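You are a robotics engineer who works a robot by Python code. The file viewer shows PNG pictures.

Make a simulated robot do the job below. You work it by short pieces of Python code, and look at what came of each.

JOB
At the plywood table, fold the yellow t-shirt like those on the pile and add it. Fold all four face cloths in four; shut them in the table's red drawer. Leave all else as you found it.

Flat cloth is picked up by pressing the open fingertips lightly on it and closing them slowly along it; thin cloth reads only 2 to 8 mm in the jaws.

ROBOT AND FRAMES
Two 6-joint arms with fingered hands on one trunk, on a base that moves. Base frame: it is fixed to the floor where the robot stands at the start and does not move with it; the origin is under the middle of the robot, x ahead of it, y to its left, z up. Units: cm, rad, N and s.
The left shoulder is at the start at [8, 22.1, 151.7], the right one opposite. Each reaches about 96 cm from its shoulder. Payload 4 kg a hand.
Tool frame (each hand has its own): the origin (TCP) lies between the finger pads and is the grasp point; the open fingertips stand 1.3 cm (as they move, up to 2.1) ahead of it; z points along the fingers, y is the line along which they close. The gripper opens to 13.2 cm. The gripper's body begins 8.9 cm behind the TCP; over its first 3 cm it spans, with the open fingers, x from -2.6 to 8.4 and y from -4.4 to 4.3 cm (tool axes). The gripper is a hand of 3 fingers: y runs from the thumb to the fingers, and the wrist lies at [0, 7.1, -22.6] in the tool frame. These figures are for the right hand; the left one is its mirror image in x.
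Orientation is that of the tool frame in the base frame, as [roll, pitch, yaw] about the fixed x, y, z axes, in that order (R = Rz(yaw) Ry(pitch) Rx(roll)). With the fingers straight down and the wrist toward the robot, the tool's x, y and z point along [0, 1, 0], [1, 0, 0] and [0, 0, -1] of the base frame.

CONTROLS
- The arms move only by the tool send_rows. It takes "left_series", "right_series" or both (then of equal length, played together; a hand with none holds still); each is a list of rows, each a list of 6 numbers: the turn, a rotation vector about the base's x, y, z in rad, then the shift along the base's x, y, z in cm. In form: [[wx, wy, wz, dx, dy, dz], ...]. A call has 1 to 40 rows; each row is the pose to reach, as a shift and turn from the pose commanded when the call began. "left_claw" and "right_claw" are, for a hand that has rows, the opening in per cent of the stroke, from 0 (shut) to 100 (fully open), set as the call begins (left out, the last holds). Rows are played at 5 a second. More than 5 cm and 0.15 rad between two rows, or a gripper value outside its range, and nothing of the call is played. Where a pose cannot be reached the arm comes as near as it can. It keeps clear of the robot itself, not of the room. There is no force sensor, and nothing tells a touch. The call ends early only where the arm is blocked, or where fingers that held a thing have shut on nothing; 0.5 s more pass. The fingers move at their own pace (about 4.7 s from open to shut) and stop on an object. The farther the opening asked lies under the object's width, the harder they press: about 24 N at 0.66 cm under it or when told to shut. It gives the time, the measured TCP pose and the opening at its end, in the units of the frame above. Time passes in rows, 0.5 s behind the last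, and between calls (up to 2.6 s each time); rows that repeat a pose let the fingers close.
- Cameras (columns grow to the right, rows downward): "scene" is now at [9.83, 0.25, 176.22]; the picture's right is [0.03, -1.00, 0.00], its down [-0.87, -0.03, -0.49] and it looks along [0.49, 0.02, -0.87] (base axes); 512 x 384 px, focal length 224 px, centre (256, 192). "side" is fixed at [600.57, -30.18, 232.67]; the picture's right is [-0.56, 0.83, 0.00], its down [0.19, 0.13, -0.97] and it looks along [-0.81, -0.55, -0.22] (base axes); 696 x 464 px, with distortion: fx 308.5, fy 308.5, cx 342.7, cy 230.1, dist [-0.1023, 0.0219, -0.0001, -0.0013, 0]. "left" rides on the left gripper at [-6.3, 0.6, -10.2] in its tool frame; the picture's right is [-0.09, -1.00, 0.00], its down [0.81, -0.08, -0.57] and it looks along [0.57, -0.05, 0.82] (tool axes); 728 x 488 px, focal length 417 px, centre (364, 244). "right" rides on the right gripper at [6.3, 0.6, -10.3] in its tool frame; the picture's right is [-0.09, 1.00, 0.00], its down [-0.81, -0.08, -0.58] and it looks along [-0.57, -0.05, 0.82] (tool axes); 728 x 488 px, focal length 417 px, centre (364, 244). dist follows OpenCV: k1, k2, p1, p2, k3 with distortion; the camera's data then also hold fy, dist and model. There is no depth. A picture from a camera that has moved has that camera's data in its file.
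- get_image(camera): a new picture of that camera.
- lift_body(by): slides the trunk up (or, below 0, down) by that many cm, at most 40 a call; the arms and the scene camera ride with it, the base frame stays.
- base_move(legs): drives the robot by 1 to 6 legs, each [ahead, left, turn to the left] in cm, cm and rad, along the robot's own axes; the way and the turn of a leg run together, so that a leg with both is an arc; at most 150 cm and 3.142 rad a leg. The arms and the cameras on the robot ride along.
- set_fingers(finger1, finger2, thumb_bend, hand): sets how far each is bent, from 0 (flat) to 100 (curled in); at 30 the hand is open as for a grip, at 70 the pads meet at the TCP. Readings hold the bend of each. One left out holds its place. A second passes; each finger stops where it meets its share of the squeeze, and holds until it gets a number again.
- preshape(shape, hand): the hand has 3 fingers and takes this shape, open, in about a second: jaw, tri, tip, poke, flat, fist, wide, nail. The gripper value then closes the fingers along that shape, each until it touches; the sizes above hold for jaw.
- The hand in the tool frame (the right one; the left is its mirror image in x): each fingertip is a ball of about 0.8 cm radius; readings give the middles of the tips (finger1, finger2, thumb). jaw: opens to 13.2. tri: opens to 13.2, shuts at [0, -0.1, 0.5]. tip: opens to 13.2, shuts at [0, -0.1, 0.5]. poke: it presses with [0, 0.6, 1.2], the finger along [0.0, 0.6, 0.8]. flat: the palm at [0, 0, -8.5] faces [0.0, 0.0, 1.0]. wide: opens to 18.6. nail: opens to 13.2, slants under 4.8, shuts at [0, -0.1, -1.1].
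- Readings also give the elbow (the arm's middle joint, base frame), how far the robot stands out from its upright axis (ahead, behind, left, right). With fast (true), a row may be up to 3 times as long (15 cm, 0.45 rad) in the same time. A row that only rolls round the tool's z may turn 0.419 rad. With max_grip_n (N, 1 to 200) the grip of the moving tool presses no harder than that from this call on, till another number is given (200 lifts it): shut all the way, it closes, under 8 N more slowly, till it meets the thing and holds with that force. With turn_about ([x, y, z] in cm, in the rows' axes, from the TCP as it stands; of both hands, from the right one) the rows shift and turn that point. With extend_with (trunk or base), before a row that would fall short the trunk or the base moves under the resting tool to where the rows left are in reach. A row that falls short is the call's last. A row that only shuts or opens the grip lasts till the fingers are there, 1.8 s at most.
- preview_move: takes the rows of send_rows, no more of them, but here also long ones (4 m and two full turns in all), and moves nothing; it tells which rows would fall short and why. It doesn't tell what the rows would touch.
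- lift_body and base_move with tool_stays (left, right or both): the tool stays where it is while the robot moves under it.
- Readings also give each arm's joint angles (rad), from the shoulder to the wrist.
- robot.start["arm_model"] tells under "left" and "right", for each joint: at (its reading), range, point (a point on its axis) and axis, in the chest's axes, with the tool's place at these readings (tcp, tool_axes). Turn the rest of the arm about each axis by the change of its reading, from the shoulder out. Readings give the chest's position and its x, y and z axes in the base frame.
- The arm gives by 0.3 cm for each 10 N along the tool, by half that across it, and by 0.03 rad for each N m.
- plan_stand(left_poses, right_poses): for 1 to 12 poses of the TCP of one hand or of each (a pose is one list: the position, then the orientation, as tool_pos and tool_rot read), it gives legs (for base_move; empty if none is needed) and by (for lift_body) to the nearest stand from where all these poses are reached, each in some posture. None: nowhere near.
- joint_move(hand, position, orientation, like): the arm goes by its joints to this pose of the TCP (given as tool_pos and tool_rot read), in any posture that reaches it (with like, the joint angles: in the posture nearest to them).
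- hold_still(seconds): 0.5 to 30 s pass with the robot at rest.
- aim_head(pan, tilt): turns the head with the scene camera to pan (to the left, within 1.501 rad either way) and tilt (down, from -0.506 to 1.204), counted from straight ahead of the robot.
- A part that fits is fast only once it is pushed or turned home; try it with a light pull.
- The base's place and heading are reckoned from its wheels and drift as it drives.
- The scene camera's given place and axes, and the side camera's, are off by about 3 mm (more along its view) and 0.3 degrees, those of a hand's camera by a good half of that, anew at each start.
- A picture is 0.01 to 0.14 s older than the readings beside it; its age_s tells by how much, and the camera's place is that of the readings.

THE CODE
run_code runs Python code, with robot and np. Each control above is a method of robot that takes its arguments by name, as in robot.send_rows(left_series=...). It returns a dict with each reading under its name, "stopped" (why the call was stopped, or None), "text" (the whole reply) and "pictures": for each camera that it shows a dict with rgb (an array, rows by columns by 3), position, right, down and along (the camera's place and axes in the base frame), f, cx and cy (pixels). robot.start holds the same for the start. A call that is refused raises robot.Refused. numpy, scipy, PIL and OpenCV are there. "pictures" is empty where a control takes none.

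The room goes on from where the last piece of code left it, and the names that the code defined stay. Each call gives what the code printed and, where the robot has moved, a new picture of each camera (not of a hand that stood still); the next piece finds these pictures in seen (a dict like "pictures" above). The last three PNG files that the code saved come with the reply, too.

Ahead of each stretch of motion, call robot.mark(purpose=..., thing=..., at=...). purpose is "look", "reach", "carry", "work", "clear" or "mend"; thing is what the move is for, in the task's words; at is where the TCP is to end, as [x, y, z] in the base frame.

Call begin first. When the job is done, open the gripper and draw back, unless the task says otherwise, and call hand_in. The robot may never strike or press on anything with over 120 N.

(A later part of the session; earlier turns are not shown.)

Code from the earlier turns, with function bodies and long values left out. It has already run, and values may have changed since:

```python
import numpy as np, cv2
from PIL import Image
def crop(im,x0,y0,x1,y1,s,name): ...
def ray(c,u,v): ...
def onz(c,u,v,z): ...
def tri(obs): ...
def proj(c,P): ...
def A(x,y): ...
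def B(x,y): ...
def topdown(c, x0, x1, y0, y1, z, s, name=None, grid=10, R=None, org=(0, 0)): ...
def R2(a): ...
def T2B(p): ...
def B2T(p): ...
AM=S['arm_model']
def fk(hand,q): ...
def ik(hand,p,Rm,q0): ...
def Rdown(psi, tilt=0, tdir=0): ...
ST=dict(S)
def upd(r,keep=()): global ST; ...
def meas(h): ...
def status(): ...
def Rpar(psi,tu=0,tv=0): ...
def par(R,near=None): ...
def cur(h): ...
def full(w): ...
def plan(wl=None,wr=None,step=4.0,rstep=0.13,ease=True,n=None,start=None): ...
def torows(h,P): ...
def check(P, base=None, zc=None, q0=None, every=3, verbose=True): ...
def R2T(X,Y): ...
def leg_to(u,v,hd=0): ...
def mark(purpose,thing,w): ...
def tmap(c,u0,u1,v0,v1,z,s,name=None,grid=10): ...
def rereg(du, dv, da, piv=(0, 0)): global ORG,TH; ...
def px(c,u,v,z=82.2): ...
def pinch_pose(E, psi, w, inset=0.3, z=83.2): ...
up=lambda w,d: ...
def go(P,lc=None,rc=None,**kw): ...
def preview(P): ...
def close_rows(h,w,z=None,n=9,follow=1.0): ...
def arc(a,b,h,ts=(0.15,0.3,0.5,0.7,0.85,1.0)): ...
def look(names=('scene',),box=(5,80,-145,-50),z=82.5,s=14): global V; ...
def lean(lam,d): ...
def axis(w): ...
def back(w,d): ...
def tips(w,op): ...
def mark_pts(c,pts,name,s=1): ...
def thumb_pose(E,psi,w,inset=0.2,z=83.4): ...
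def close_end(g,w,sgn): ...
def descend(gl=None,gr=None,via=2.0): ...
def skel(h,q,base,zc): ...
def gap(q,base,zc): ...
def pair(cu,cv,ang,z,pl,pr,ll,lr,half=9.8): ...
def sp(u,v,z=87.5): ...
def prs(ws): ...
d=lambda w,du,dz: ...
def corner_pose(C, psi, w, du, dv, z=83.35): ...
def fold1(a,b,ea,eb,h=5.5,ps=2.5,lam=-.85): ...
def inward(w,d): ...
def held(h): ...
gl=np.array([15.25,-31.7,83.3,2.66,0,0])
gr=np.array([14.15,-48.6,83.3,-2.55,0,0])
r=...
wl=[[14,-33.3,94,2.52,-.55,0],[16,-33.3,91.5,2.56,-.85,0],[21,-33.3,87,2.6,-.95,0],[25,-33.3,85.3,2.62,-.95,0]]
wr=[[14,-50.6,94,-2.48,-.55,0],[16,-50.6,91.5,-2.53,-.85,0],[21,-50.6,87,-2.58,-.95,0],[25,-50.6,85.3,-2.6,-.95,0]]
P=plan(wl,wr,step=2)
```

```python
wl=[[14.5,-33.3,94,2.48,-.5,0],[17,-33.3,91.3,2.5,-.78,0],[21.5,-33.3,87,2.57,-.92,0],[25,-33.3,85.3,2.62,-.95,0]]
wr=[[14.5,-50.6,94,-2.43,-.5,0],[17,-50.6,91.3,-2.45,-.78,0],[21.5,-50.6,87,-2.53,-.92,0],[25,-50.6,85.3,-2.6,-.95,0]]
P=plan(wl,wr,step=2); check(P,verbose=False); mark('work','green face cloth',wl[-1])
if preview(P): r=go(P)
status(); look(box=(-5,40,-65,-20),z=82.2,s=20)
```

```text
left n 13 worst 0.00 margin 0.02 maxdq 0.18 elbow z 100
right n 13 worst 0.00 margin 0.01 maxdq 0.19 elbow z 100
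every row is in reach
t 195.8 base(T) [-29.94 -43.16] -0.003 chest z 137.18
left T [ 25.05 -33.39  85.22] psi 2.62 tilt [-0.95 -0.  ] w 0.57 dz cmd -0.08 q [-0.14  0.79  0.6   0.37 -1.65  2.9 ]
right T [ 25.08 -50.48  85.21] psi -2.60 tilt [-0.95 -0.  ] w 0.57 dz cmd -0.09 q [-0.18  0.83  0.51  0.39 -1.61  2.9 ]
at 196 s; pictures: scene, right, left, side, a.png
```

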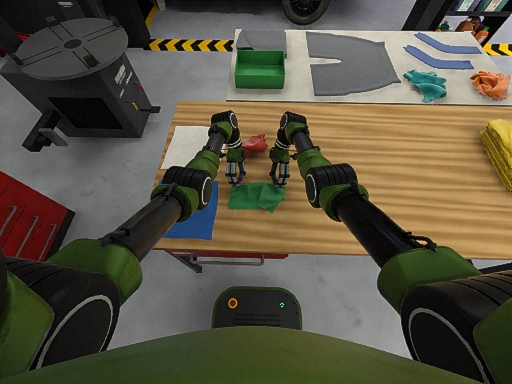

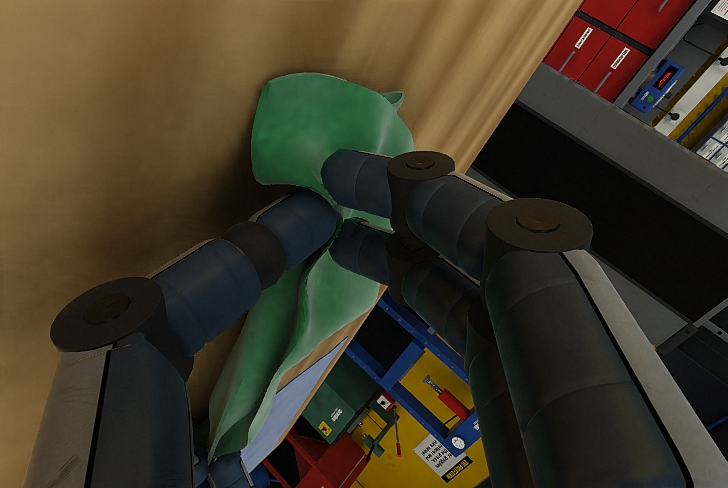

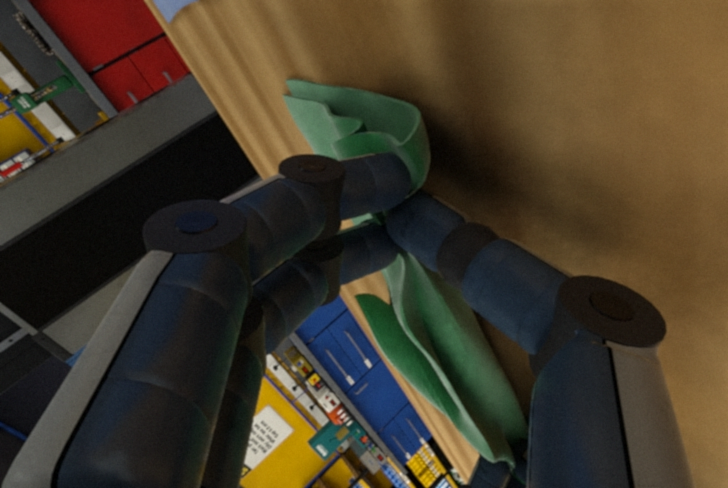

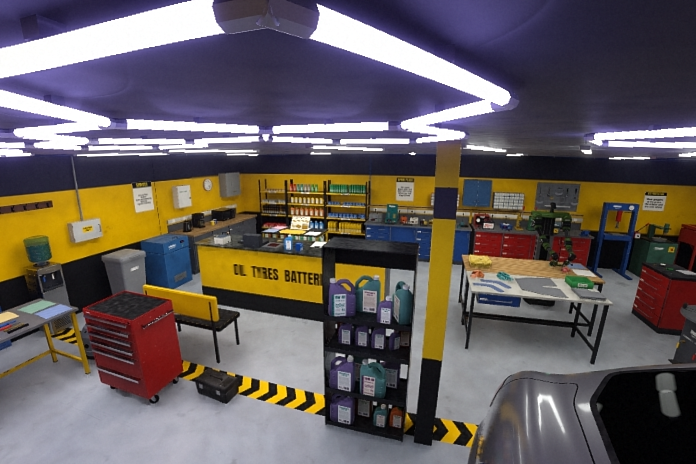

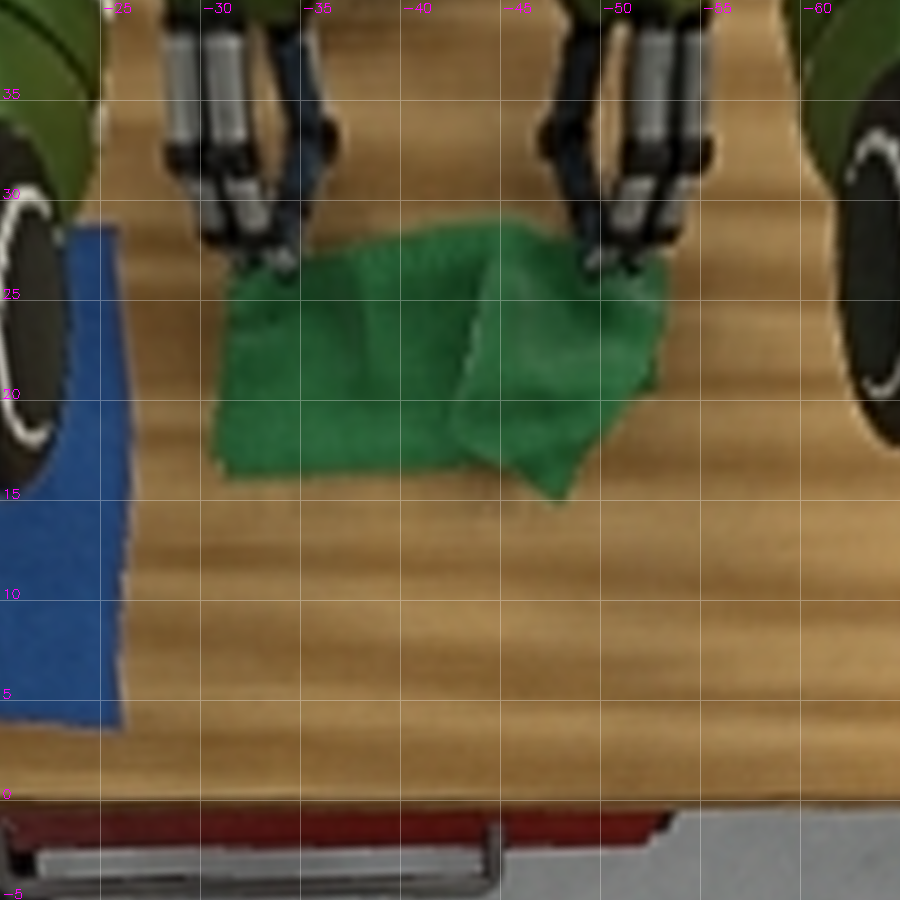

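```python
def release(hs,op=2.6):
    a={h+'_series':[[0,0,0,0,0,0]] for h in hs}
    for h in hs: a[h+'_claw']=op/.132
    r=robot.send_rows(**a); upd(r,keep=('left','right')); print('open',[ST[h+'_grip_width'] for h in hs]); return r
mark('clear','green face cloth',[28,-33,92])
r=release(('left','right'))
wl=[[27.5,-33.3,86,2.62,-.75,0],[29,-32.5,89,2.6,-.45,0],[25,-30,95,2.5,-.1,0]]
wr=[[27.5,-50.6,86,-2.6,-.75,0],[29,-51.5,89,-2.57,-.45,0],[25,-54,95,-2.5,-.1,0]]
P=plan(wl,wr,step=3)
if preview(P): r=go(P)
status(); look(box=(-5,40,-65,-20),z=82.4,s=20)
```

```text
open [2.7, 2.67]
every row is in reach
t 200.7 base(T) [-29.94 -43.16] -0.003 chest z 137.18
left T [ 24.93 -29.91  94.96] psi 2.50 tilt [-0.1  0. ] w 2.7 dz cmd -0.04 q [-0.11  0.26  1.91  0.34 -1.64  2.75]
right T [ 24.97 -53.9   94.95] psi -2.50 tilt [-0.1  0. ] w 2.67 dz cmd -0.05 q [-0.16  0.27  1.9   0.32 -1.62  2.78]
at 201 s; pictures: scene, right, left, side, a.png
```

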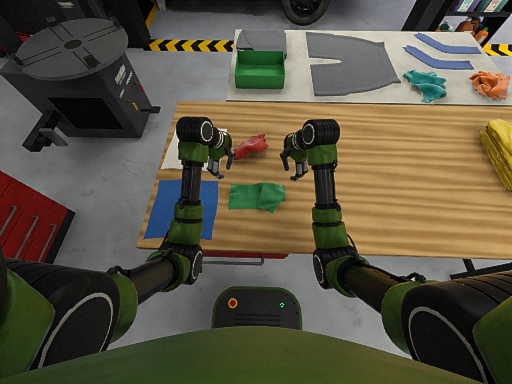

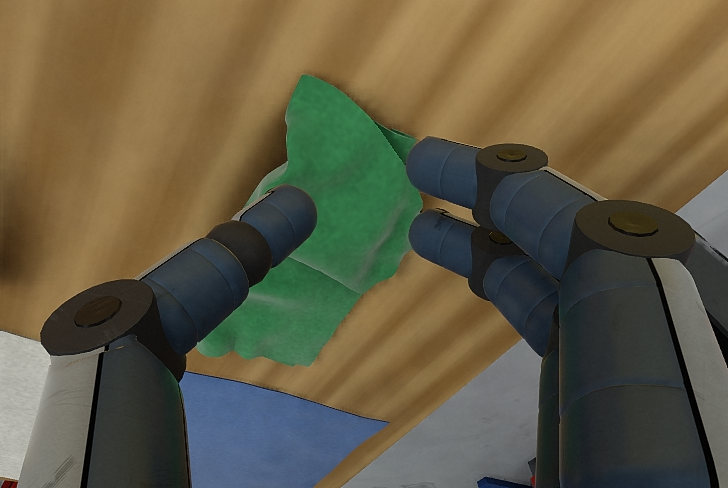

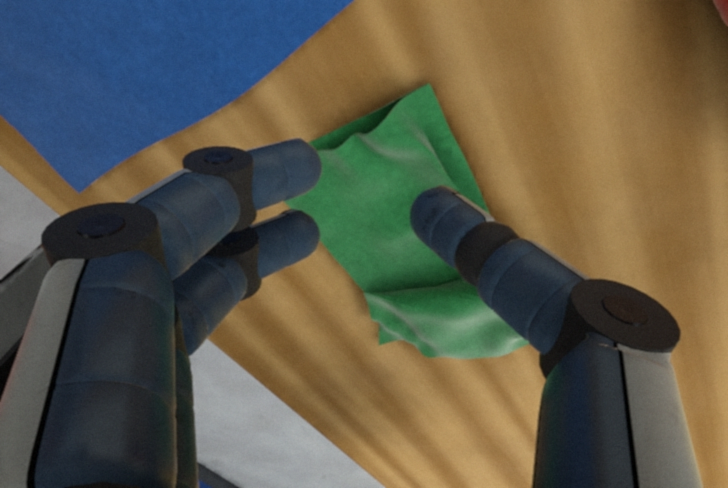

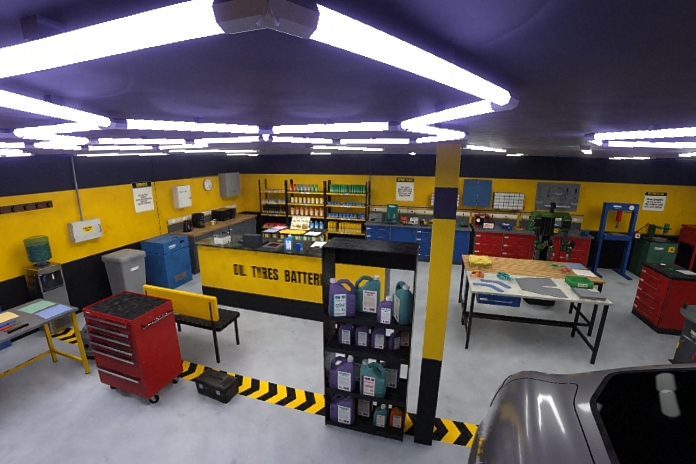

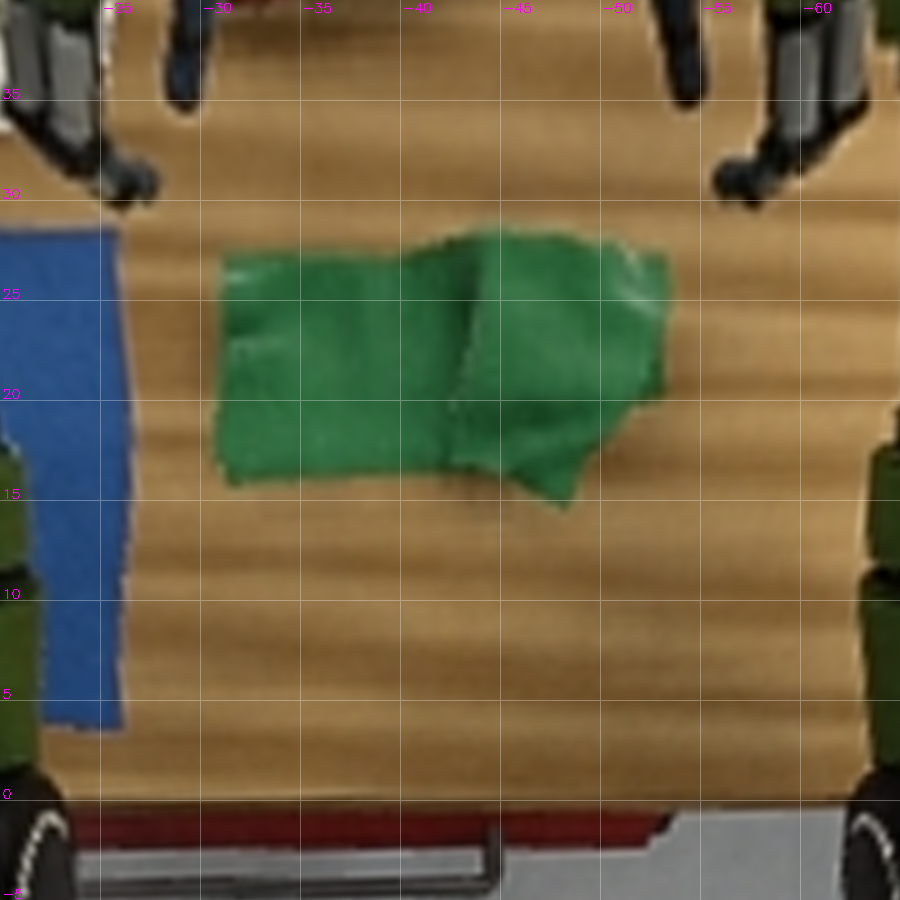

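```python
gl=np.array([20,-33.6,83.6,2.55,0,0]); gr=np.array([19,-47,83.75,-2.5,0,0]); print(tips(gl,2.7),tips(gr,2.0))
mark('mend','green face cloth',[18.3,-53.5,83.6])
P=descend(gl,gr,via=3)
if preview(P): r=go(P,rc=15)
status()
P=plan([gl+[0,.5,0,0,0,0]],[[18.3,-53.3,83.6,-2.42]],step=1.0)
if not r['bad'] and preview(P): r=go(P)
status()
a=cur('left'); b=cur('right')
r=go(plan([up(a,3),[22,-28,93,2.5]],[up(b,3),[21,-58,93,-2.5]]))
look(box=(-5,40,-65,-20),z=82.4,s=20)
```

```text
[[ 17.5  -33.37  83.1 ]
 [ 18.84 -31.38  83.1 ]
 [ 21.83 -34.83  83.18]] [[ 18.24 -49.07  83.25]
 [ 16.8  -47.15  83.25]
 [ 20.48 -45.89  83.33]]
every row is in reach
t 202.6 base(T) [-29.94 -43.16] -0.003 chest z 137.19
left T [ 19.92 -33.56  83.62] psi 2.55 tilt [-0. -0.] w 2.73 dz cmd 0.02 q [-0.23 -0.01  1.89  0.25 -1.22  2.77]
right T [ 18.88 -46.87  83.69] psi -2.50 tilt [-0. -0.] w 2.0 dz cmd -0.06 q [-0.38  0.01  1.86  0.18 -1.2   2.87]
every row is in reach
t 205.1 base(T) [-29.94 -43.16] -0.003 chest z 137.19
left T [ 19.93 -33.1   83.62] psi 2.55 tilt [-0. -0.] w 2.62 dz cmd 0.02 q [-0.22 -0.01  1.89  0.26 -1.22  2.76]
right T [ 18.18 -53.16  83.58] psi -2.42 tilt [0. 0.] w 2.05 dz cmd -0.02 q [-0.21 -0.05  1.93  0.34 -1.26  2.62]
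at 207 s; pictures: scene, right, left, side, a.png
```

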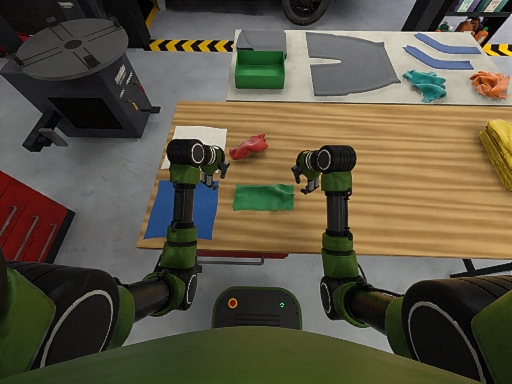

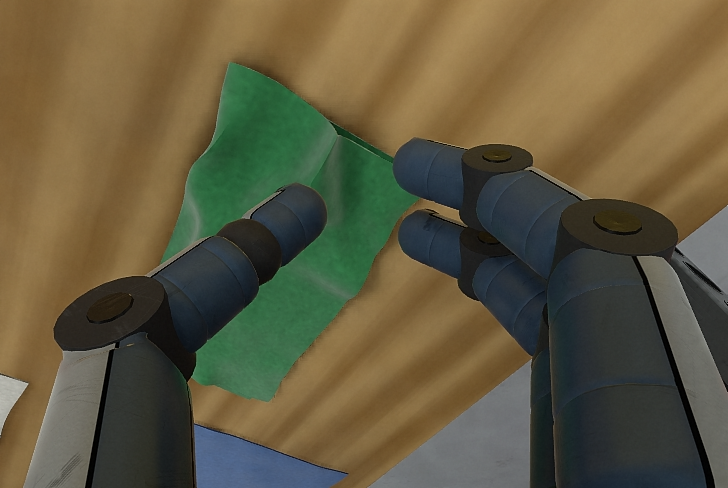

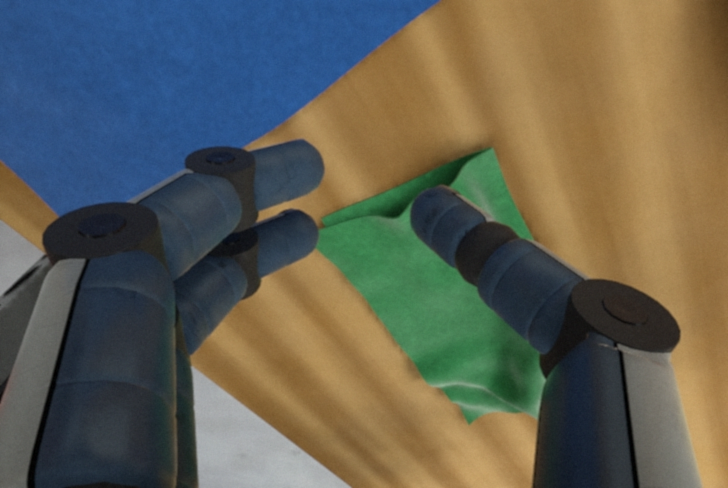

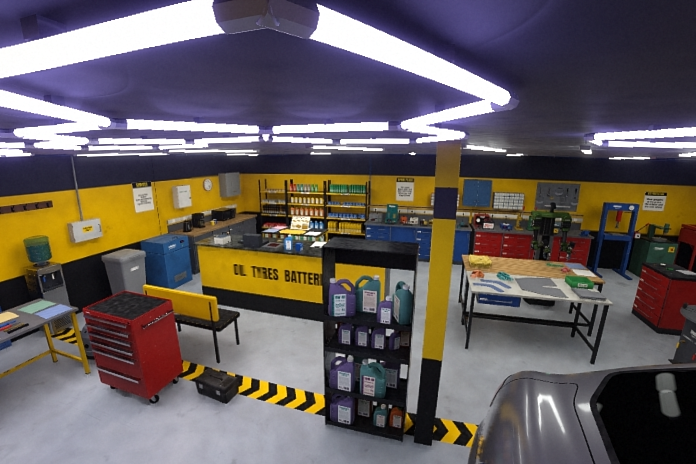

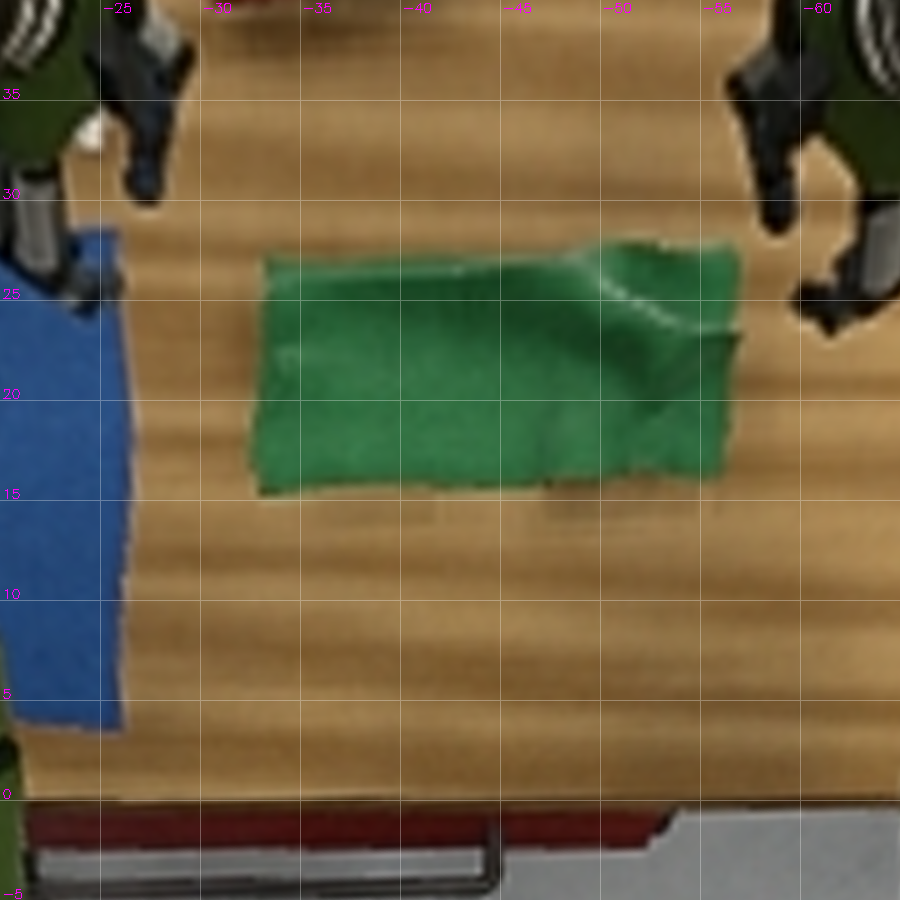

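```python
import inspect
status()
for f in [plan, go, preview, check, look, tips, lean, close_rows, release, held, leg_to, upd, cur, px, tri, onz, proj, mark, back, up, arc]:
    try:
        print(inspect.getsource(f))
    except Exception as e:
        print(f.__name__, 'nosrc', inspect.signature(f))
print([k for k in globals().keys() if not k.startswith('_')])
```

```text
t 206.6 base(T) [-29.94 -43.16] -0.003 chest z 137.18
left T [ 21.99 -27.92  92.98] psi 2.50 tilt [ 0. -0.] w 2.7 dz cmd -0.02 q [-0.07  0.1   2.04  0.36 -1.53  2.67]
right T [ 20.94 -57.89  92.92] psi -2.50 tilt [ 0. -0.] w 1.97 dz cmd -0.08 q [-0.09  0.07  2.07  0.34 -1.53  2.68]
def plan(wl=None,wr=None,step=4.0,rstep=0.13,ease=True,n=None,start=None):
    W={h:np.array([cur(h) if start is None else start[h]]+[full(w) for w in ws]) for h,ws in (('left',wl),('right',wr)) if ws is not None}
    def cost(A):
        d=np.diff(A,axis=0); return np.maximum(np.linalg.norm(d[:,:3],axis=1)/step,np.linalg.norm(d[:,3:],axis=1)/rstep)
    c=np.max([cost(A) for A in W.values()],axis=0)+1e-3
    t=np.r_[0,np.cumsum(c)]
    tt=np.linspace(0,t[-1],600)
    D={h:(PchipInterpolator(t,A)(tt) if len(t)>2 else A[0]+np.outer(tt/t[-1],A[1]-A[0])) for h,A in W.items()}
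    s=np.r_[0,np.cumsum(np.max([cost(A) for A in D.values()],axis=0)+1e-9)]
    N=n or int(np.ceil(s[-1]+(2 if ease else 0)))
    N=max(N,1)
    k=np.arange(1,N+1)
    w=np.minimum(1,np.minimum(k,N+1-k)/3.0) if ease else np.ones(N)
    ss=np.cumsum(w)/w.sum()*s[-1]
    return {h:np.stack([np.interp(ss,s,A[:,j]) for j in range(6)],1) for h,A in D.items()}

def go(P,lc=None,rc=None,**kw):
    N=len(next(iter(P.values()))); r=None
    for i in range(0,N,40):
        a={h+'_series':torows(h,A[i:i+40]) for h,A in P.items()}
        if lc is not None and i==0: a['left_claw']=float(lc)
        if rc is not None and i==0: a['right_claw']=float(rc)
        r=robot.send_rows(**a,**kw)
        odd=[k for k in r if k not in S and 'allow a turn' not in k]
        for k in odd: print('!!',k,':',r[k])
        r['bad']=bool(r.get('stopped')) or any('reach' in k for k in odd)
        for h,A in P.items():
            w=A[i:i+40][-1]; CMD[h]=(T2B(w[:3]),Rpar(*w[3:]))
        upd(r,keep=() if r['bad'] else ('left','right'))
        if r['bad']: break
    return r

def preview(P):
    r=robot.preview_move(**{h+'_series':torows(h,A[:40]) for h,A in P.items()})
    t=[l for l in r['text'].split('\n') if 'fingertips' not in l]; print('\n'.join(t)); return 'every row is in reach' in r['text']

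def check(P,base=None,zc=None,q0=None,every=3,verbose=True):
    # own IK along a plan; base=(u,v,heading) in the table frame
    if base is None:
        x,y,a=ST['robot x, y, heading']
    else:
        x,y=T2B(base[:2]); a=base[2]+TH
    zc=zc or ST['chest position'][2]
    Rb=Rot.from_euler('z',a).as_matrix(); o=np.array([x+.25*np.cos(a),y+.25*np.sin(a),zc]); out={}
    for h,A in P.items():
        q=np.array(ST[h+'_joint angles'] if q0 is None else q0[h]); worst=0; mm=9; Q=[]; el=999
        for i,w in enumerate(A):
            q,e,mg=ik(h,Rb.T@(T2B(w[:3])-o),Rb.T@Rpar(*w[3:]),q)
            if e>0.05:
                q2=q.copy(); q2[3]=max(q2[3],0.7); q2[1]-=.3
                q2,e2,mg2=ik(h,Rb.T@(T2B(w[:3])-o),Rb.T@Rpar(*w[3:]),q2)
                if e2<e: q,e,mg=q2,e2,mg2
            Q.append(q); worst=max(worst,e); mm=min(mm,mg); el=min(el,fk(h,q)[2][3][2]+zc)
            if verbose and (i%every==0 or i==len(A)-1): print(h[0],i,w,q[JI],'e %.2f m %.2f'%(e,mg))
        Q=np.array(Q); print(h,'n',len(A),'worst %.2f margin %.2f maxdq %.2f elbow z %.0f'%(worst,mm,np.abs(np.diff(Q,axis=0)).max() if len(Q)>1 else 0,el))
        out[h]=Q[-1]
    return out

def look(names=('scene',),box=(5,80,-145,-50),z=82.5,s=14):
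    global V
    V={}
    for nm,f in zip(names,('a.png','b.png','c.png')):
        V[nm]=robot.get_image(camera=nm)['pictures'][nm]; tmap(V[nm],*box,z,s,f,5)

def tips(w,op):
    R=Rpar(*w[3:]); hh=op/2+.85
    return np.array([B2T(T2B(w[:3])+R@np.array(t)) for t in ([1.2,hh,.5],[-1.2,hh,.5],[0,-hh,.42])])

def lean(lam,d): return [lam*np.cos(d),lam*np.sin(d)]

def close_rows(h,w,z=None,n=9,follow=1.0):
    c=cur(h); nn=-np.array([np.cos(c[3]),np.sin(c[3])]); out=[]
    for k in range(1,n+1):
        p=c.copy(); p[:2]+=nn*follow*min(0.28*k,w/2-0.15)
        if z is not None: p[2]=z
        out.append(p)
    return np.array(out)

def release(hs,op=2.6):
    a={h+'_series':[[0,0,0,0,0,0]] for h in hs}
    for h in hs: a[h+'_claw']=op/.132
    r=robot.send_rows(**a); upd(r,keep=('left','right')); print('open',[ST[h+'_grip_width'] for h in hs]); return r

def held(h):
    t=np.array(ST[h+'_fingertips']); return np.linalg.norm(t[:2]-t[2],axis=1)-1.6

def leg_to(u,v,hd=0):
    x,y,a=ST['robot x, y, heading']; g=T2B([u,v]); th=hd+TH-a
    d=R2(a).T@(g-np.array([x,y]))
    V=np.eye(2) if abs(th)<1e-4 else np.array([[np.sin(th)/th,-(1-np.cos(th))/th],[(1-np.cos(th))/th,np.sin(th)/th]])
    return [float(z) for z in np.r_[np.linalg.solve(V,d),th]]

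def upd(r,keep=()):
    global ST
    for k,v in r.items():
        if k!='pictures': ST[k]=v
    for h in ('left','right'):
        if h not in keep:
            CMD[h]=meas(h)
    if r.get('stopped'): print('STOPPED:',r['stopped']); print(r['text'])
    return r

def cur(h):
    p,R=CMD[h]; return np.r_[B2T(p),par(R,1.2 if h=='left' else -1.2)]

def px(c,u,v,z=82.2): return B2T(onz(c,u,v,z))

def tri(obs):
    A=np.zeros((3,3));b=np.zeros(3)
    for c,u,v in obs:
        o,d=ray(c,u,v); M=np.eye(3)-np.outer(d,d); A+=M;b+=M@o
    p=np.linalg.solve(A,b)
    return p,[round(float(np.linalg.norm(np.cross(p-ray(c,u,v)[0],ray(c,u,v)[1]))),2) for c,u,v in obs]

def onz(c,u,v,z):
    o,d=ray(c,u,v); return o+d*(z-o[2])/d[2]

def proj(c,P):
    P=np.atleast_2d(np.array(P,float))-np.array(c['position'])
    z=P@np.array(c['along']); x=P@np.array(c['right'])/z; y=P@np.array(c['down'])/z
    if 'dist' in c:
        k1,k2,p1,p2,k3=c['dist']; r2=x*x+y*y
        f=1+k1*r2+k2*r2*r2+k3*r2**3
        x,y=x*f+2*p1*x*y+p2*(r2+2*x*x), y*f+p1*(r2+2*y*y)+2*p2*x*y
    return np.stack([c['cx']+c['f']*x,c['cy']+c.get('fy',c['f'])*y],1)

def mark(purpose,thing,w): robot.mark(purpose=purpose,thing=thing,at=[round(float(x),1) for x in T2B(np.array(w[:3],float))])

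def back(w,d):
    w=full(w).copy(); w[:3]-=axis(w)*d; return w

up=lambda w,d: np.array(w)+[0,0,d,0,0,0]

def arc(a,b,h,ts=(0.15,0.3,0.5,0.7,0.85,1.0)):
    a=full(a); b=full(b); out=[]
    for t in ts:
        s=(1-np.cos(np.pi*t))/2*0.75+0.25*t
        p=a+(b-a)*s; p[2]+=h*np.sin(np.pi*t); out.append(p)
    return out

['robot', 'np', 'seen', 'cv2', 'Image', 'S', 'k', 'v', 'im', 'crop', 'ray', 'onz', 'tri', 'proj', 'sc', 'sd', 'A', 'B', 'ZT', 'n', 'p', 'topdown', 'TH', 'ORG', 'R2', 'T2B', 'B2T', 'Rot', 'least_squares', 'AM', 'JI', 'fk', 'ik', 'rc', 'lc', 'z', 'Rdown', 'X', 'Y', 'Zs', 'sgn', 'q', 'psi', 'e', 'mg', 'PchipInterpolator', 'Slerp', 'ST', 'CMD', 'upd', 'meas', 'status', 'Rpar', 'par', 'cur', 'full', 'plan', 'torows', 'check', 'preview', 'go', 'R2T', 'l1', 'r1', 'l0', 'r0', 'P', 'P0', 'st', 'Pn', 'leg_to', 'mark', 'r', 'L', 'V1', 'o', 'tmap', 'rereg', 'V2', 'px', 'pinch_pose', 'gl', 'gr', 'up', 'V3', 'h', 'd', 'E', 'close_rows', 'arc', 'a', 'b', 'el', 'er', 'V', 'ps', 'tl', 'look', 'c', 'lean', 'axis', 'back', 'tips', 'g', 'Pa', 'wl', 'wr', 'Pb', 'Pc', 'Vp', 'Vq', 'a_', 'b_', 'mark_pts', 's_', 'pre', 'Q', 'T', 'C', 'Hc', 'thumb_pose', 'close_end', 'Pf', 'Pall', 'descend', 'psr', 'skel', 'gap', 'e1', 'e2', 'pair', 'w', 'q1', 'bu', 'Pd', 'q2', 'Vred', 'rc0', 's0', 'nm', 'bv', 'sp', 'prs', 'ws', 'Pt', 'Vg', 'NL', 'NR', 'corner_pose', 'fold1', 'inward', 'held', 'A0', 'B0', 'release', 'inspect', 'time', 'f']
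at 207 s; pictures: none, as the robot has not moved
```

```python
V={}
for nm in ('scene','left','right','side'):
    V[nm]=robot.get_image(camera=nm)['pictures'][nm]
Image.fromarray(V['scene']['rgb']).resize((1536,1152),Image.LANCZOS).save('a.png')
tmap(V['scene'],-10,80,-75,10,82.3,12,'b.png',5)
Image.fromarray(np.vstack([V['left']['rgb'],V['right']['rgb']])).save('c.png')
```

```text
at 207 s; pictures: a.png, b.png, c.png
```

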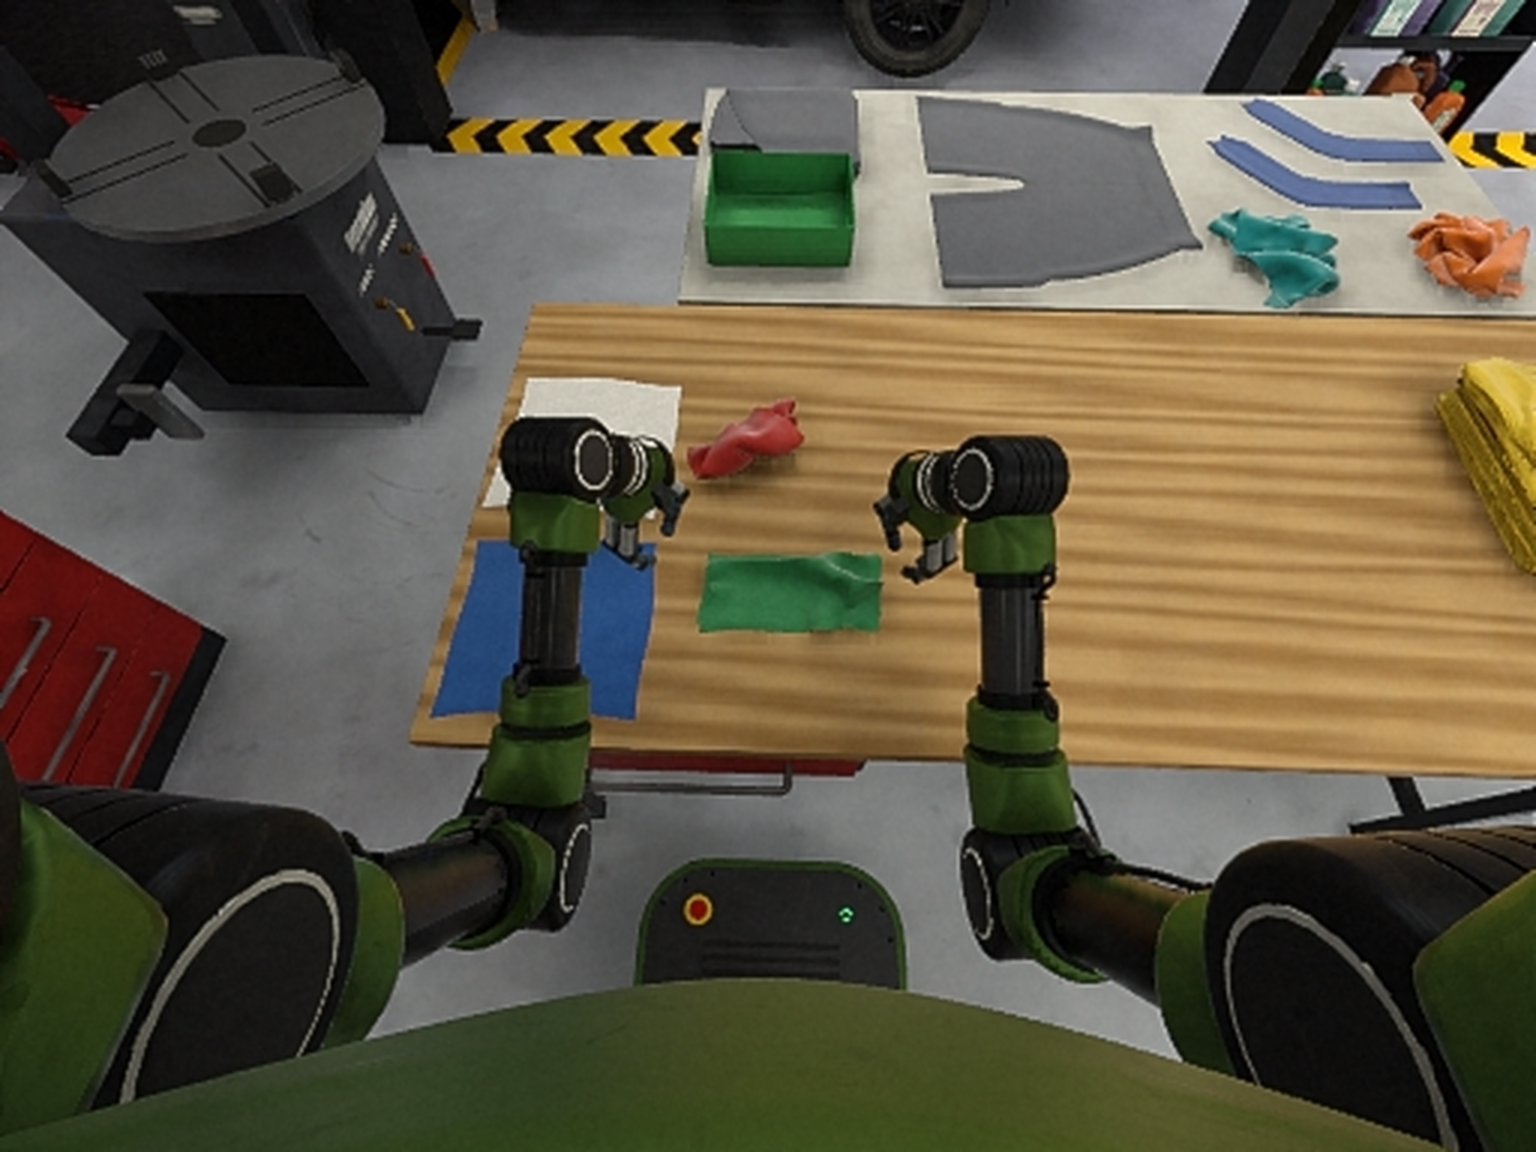

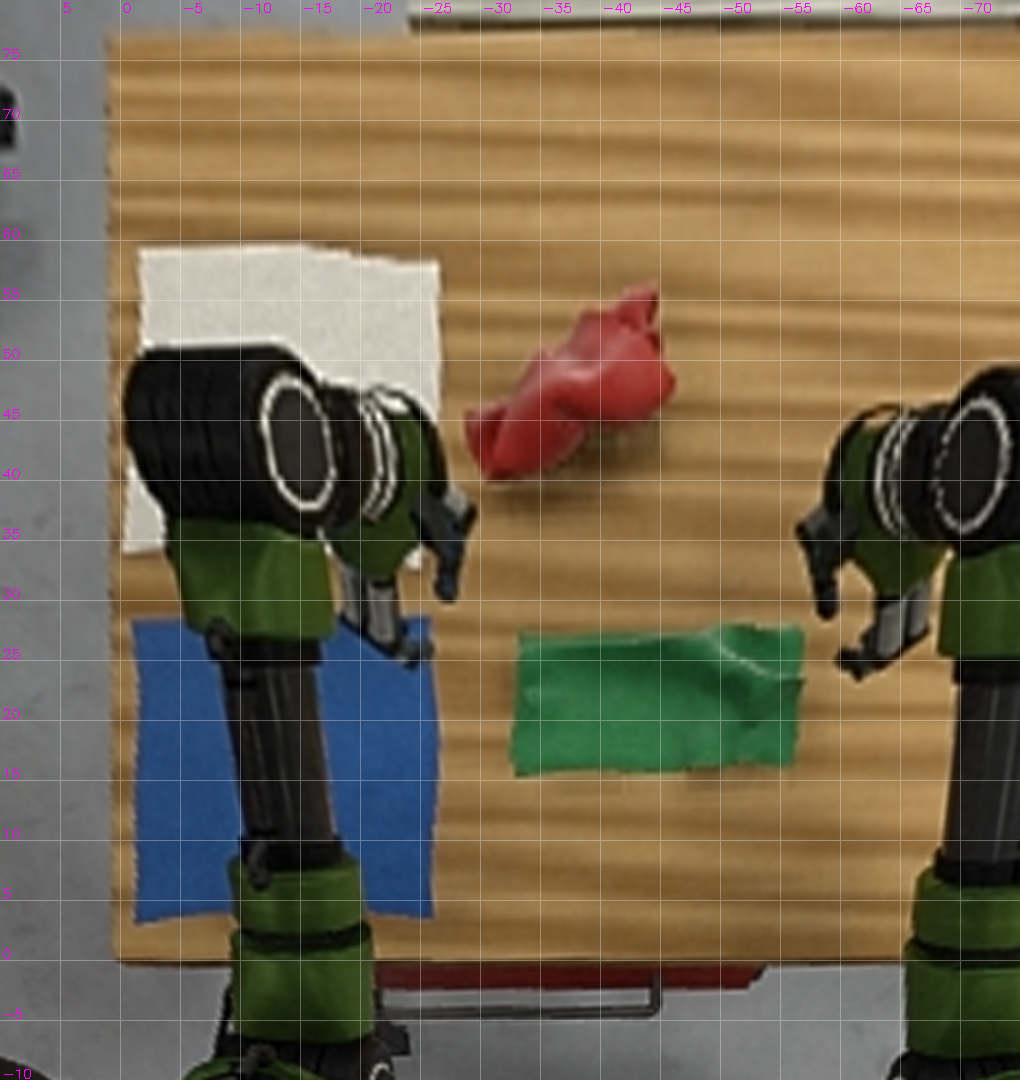

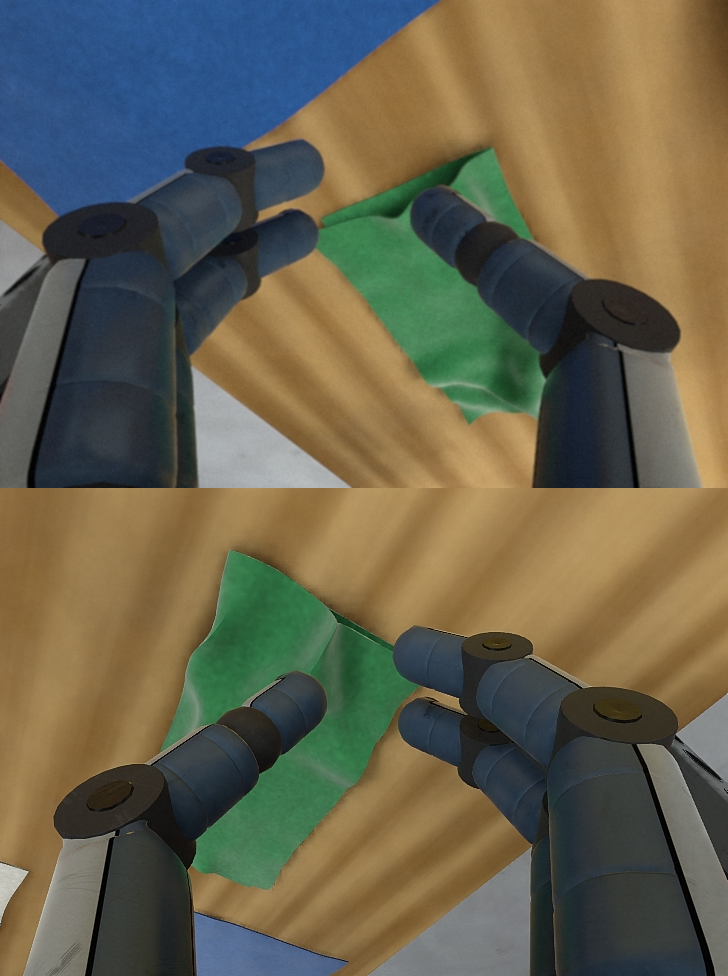

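```python
im=(np.clip((V['right']['rgb']/255.)**0.7,0,1)*255).astype(np.uint8)
crop(im,140,40,480,420,3.2,'a.png')
im=(np.clip((V['left']['rgb']/255.)**0.7,0,1)*255).astype(np.uint8)
crop(im,300,130,580,440,3.6,'b.png')
tmap(V['right'],8,34,-62,-28,82.4,32,'c.png',2)
for h in ('left','right'): print(h,np.array(AM[h]['range']).tolist())
```

```text
left [[-1.8675, 1.8675], [-1.15192, 2.16421], [0.0, 0.0], [0.03491, 2.56563], [-2.86234, 2.86234], [-2.00713, 2.00713], [-3.00197, 3.00197]]
right [[-1.8675, 1.8675], [-1.15192, 2.16421], [0.0, 0.0], [0.03491, 2.56563], [-2.86234, 2.86234], [-2.00713, 2.00713], [-3.00197, 3.00197]]
at 207 s; pictures: a.png, b.png, c.png
```

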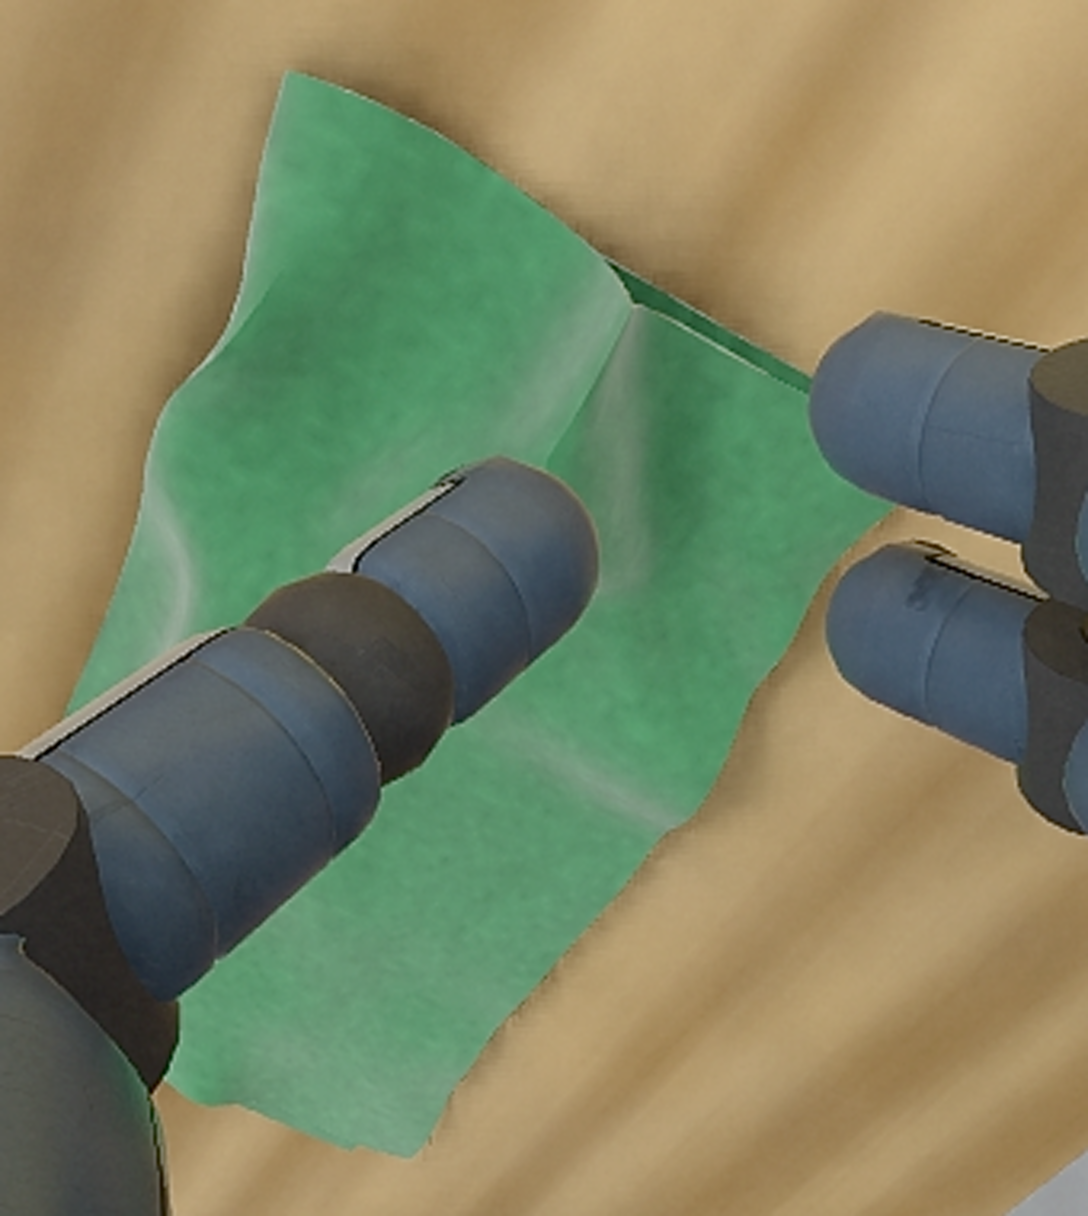

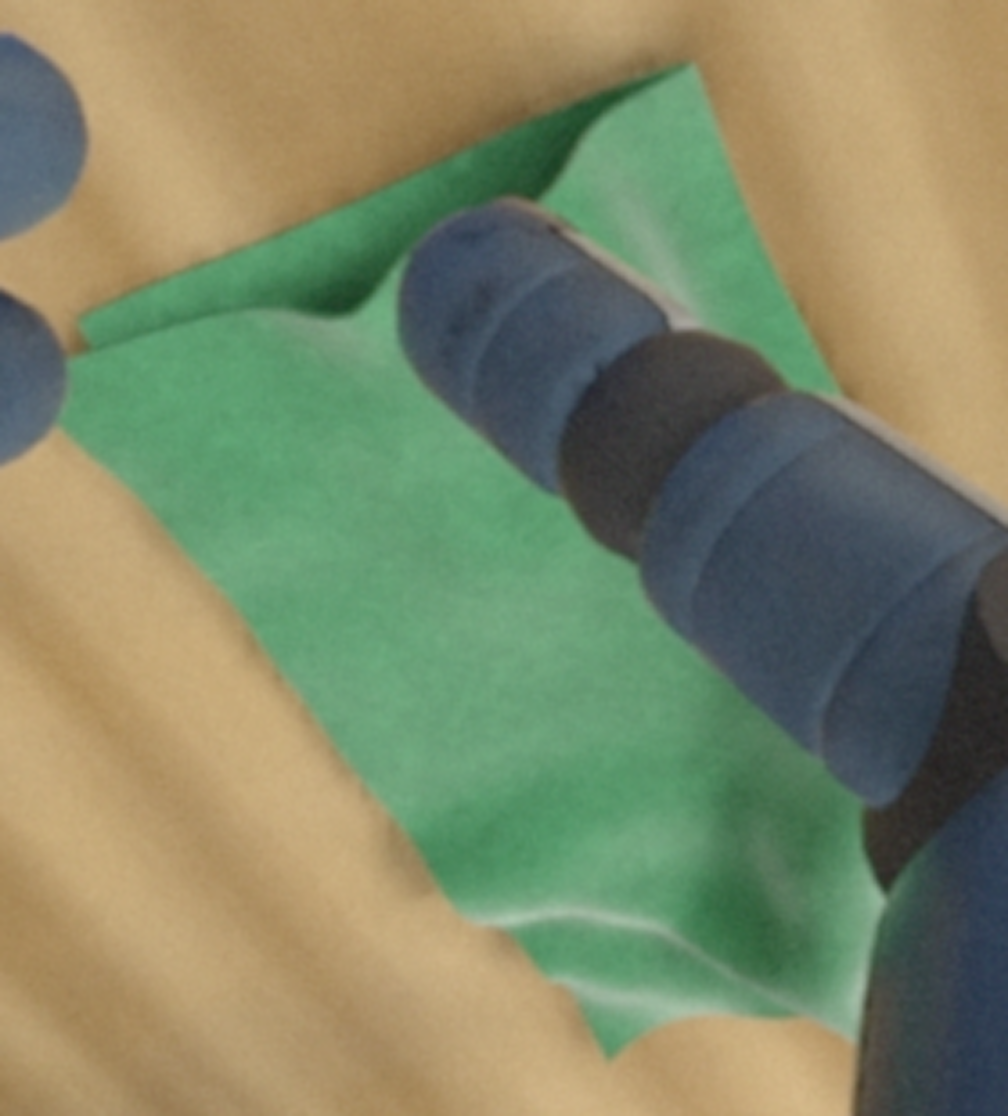

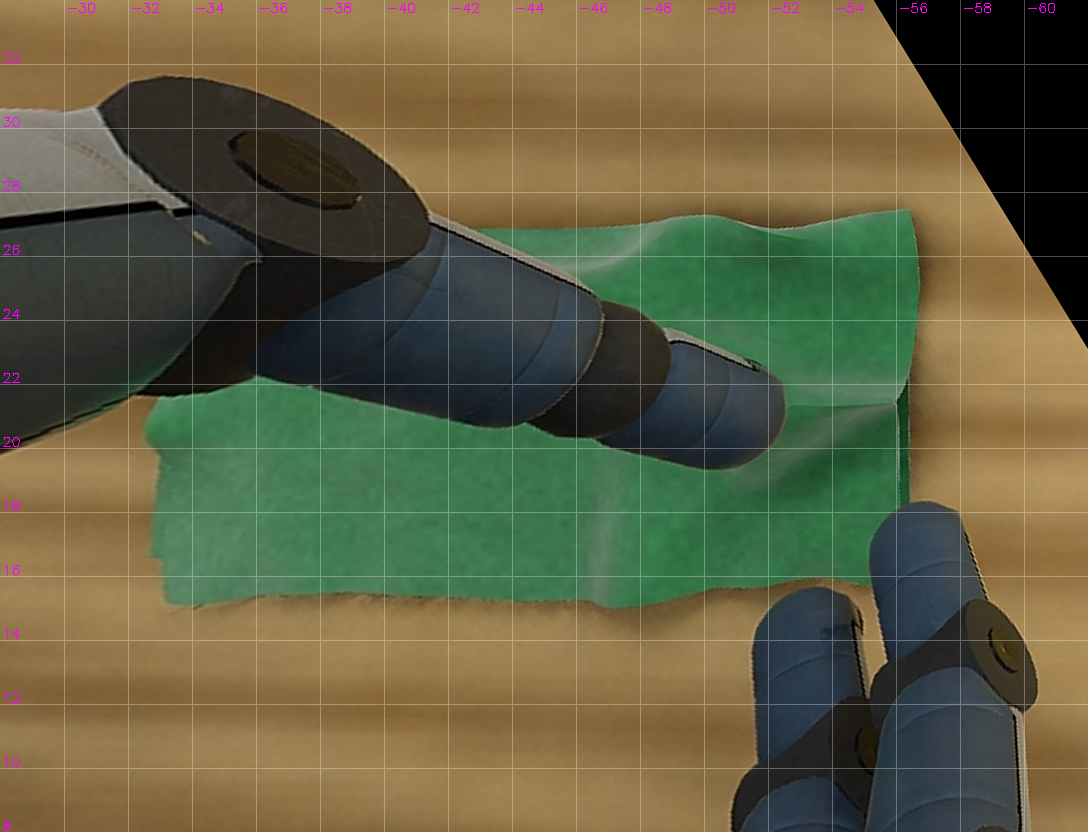

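```python
g=np.array([21.2,-45.0,83.35,-1.57,0,0])
mark('reach','green face cloth',g)
P=plan(None,[[21.0,-56.0,90.5,-2.33,0,0]],ease=False,n=3)
r=go(P,rc=6.2/.132)
V={'right':robot.get_image(camera='right')['pictures']['right']}
im=(np.clip((V['right']['rgb']/255.)**0.7,0,1)*255).astype(np.uint8)
Image.fromarray(cv2.resize(im,None,fx=2,fy=2,interpolation=cv2.INTER_CUBIC)).save('a.png')
tmap(V['right'],8,34,-62,-28,82.4,32,'b.png',2); status()
```

```text
t 207.8 base(T) [-29.94 -43.16] -0.003 chest z 137.19
left T [ 21.98 -27.92  92.96] psi 2.50 tilt [0. 0.] w 2.7 dz cmd -0.04 q [-0.07  0.1   2.04  0.35 -1.53  2.67]
right T [ 20.93 -55.85  90.42] psi -2.33 tilt [-0.  0.] w 6.13 dz cmd -0.08 q [-0.11  0.07  2.    0.43 -1.5   2.53]
at 208 s; pictures: scene, right, side, a.png, b.png
```

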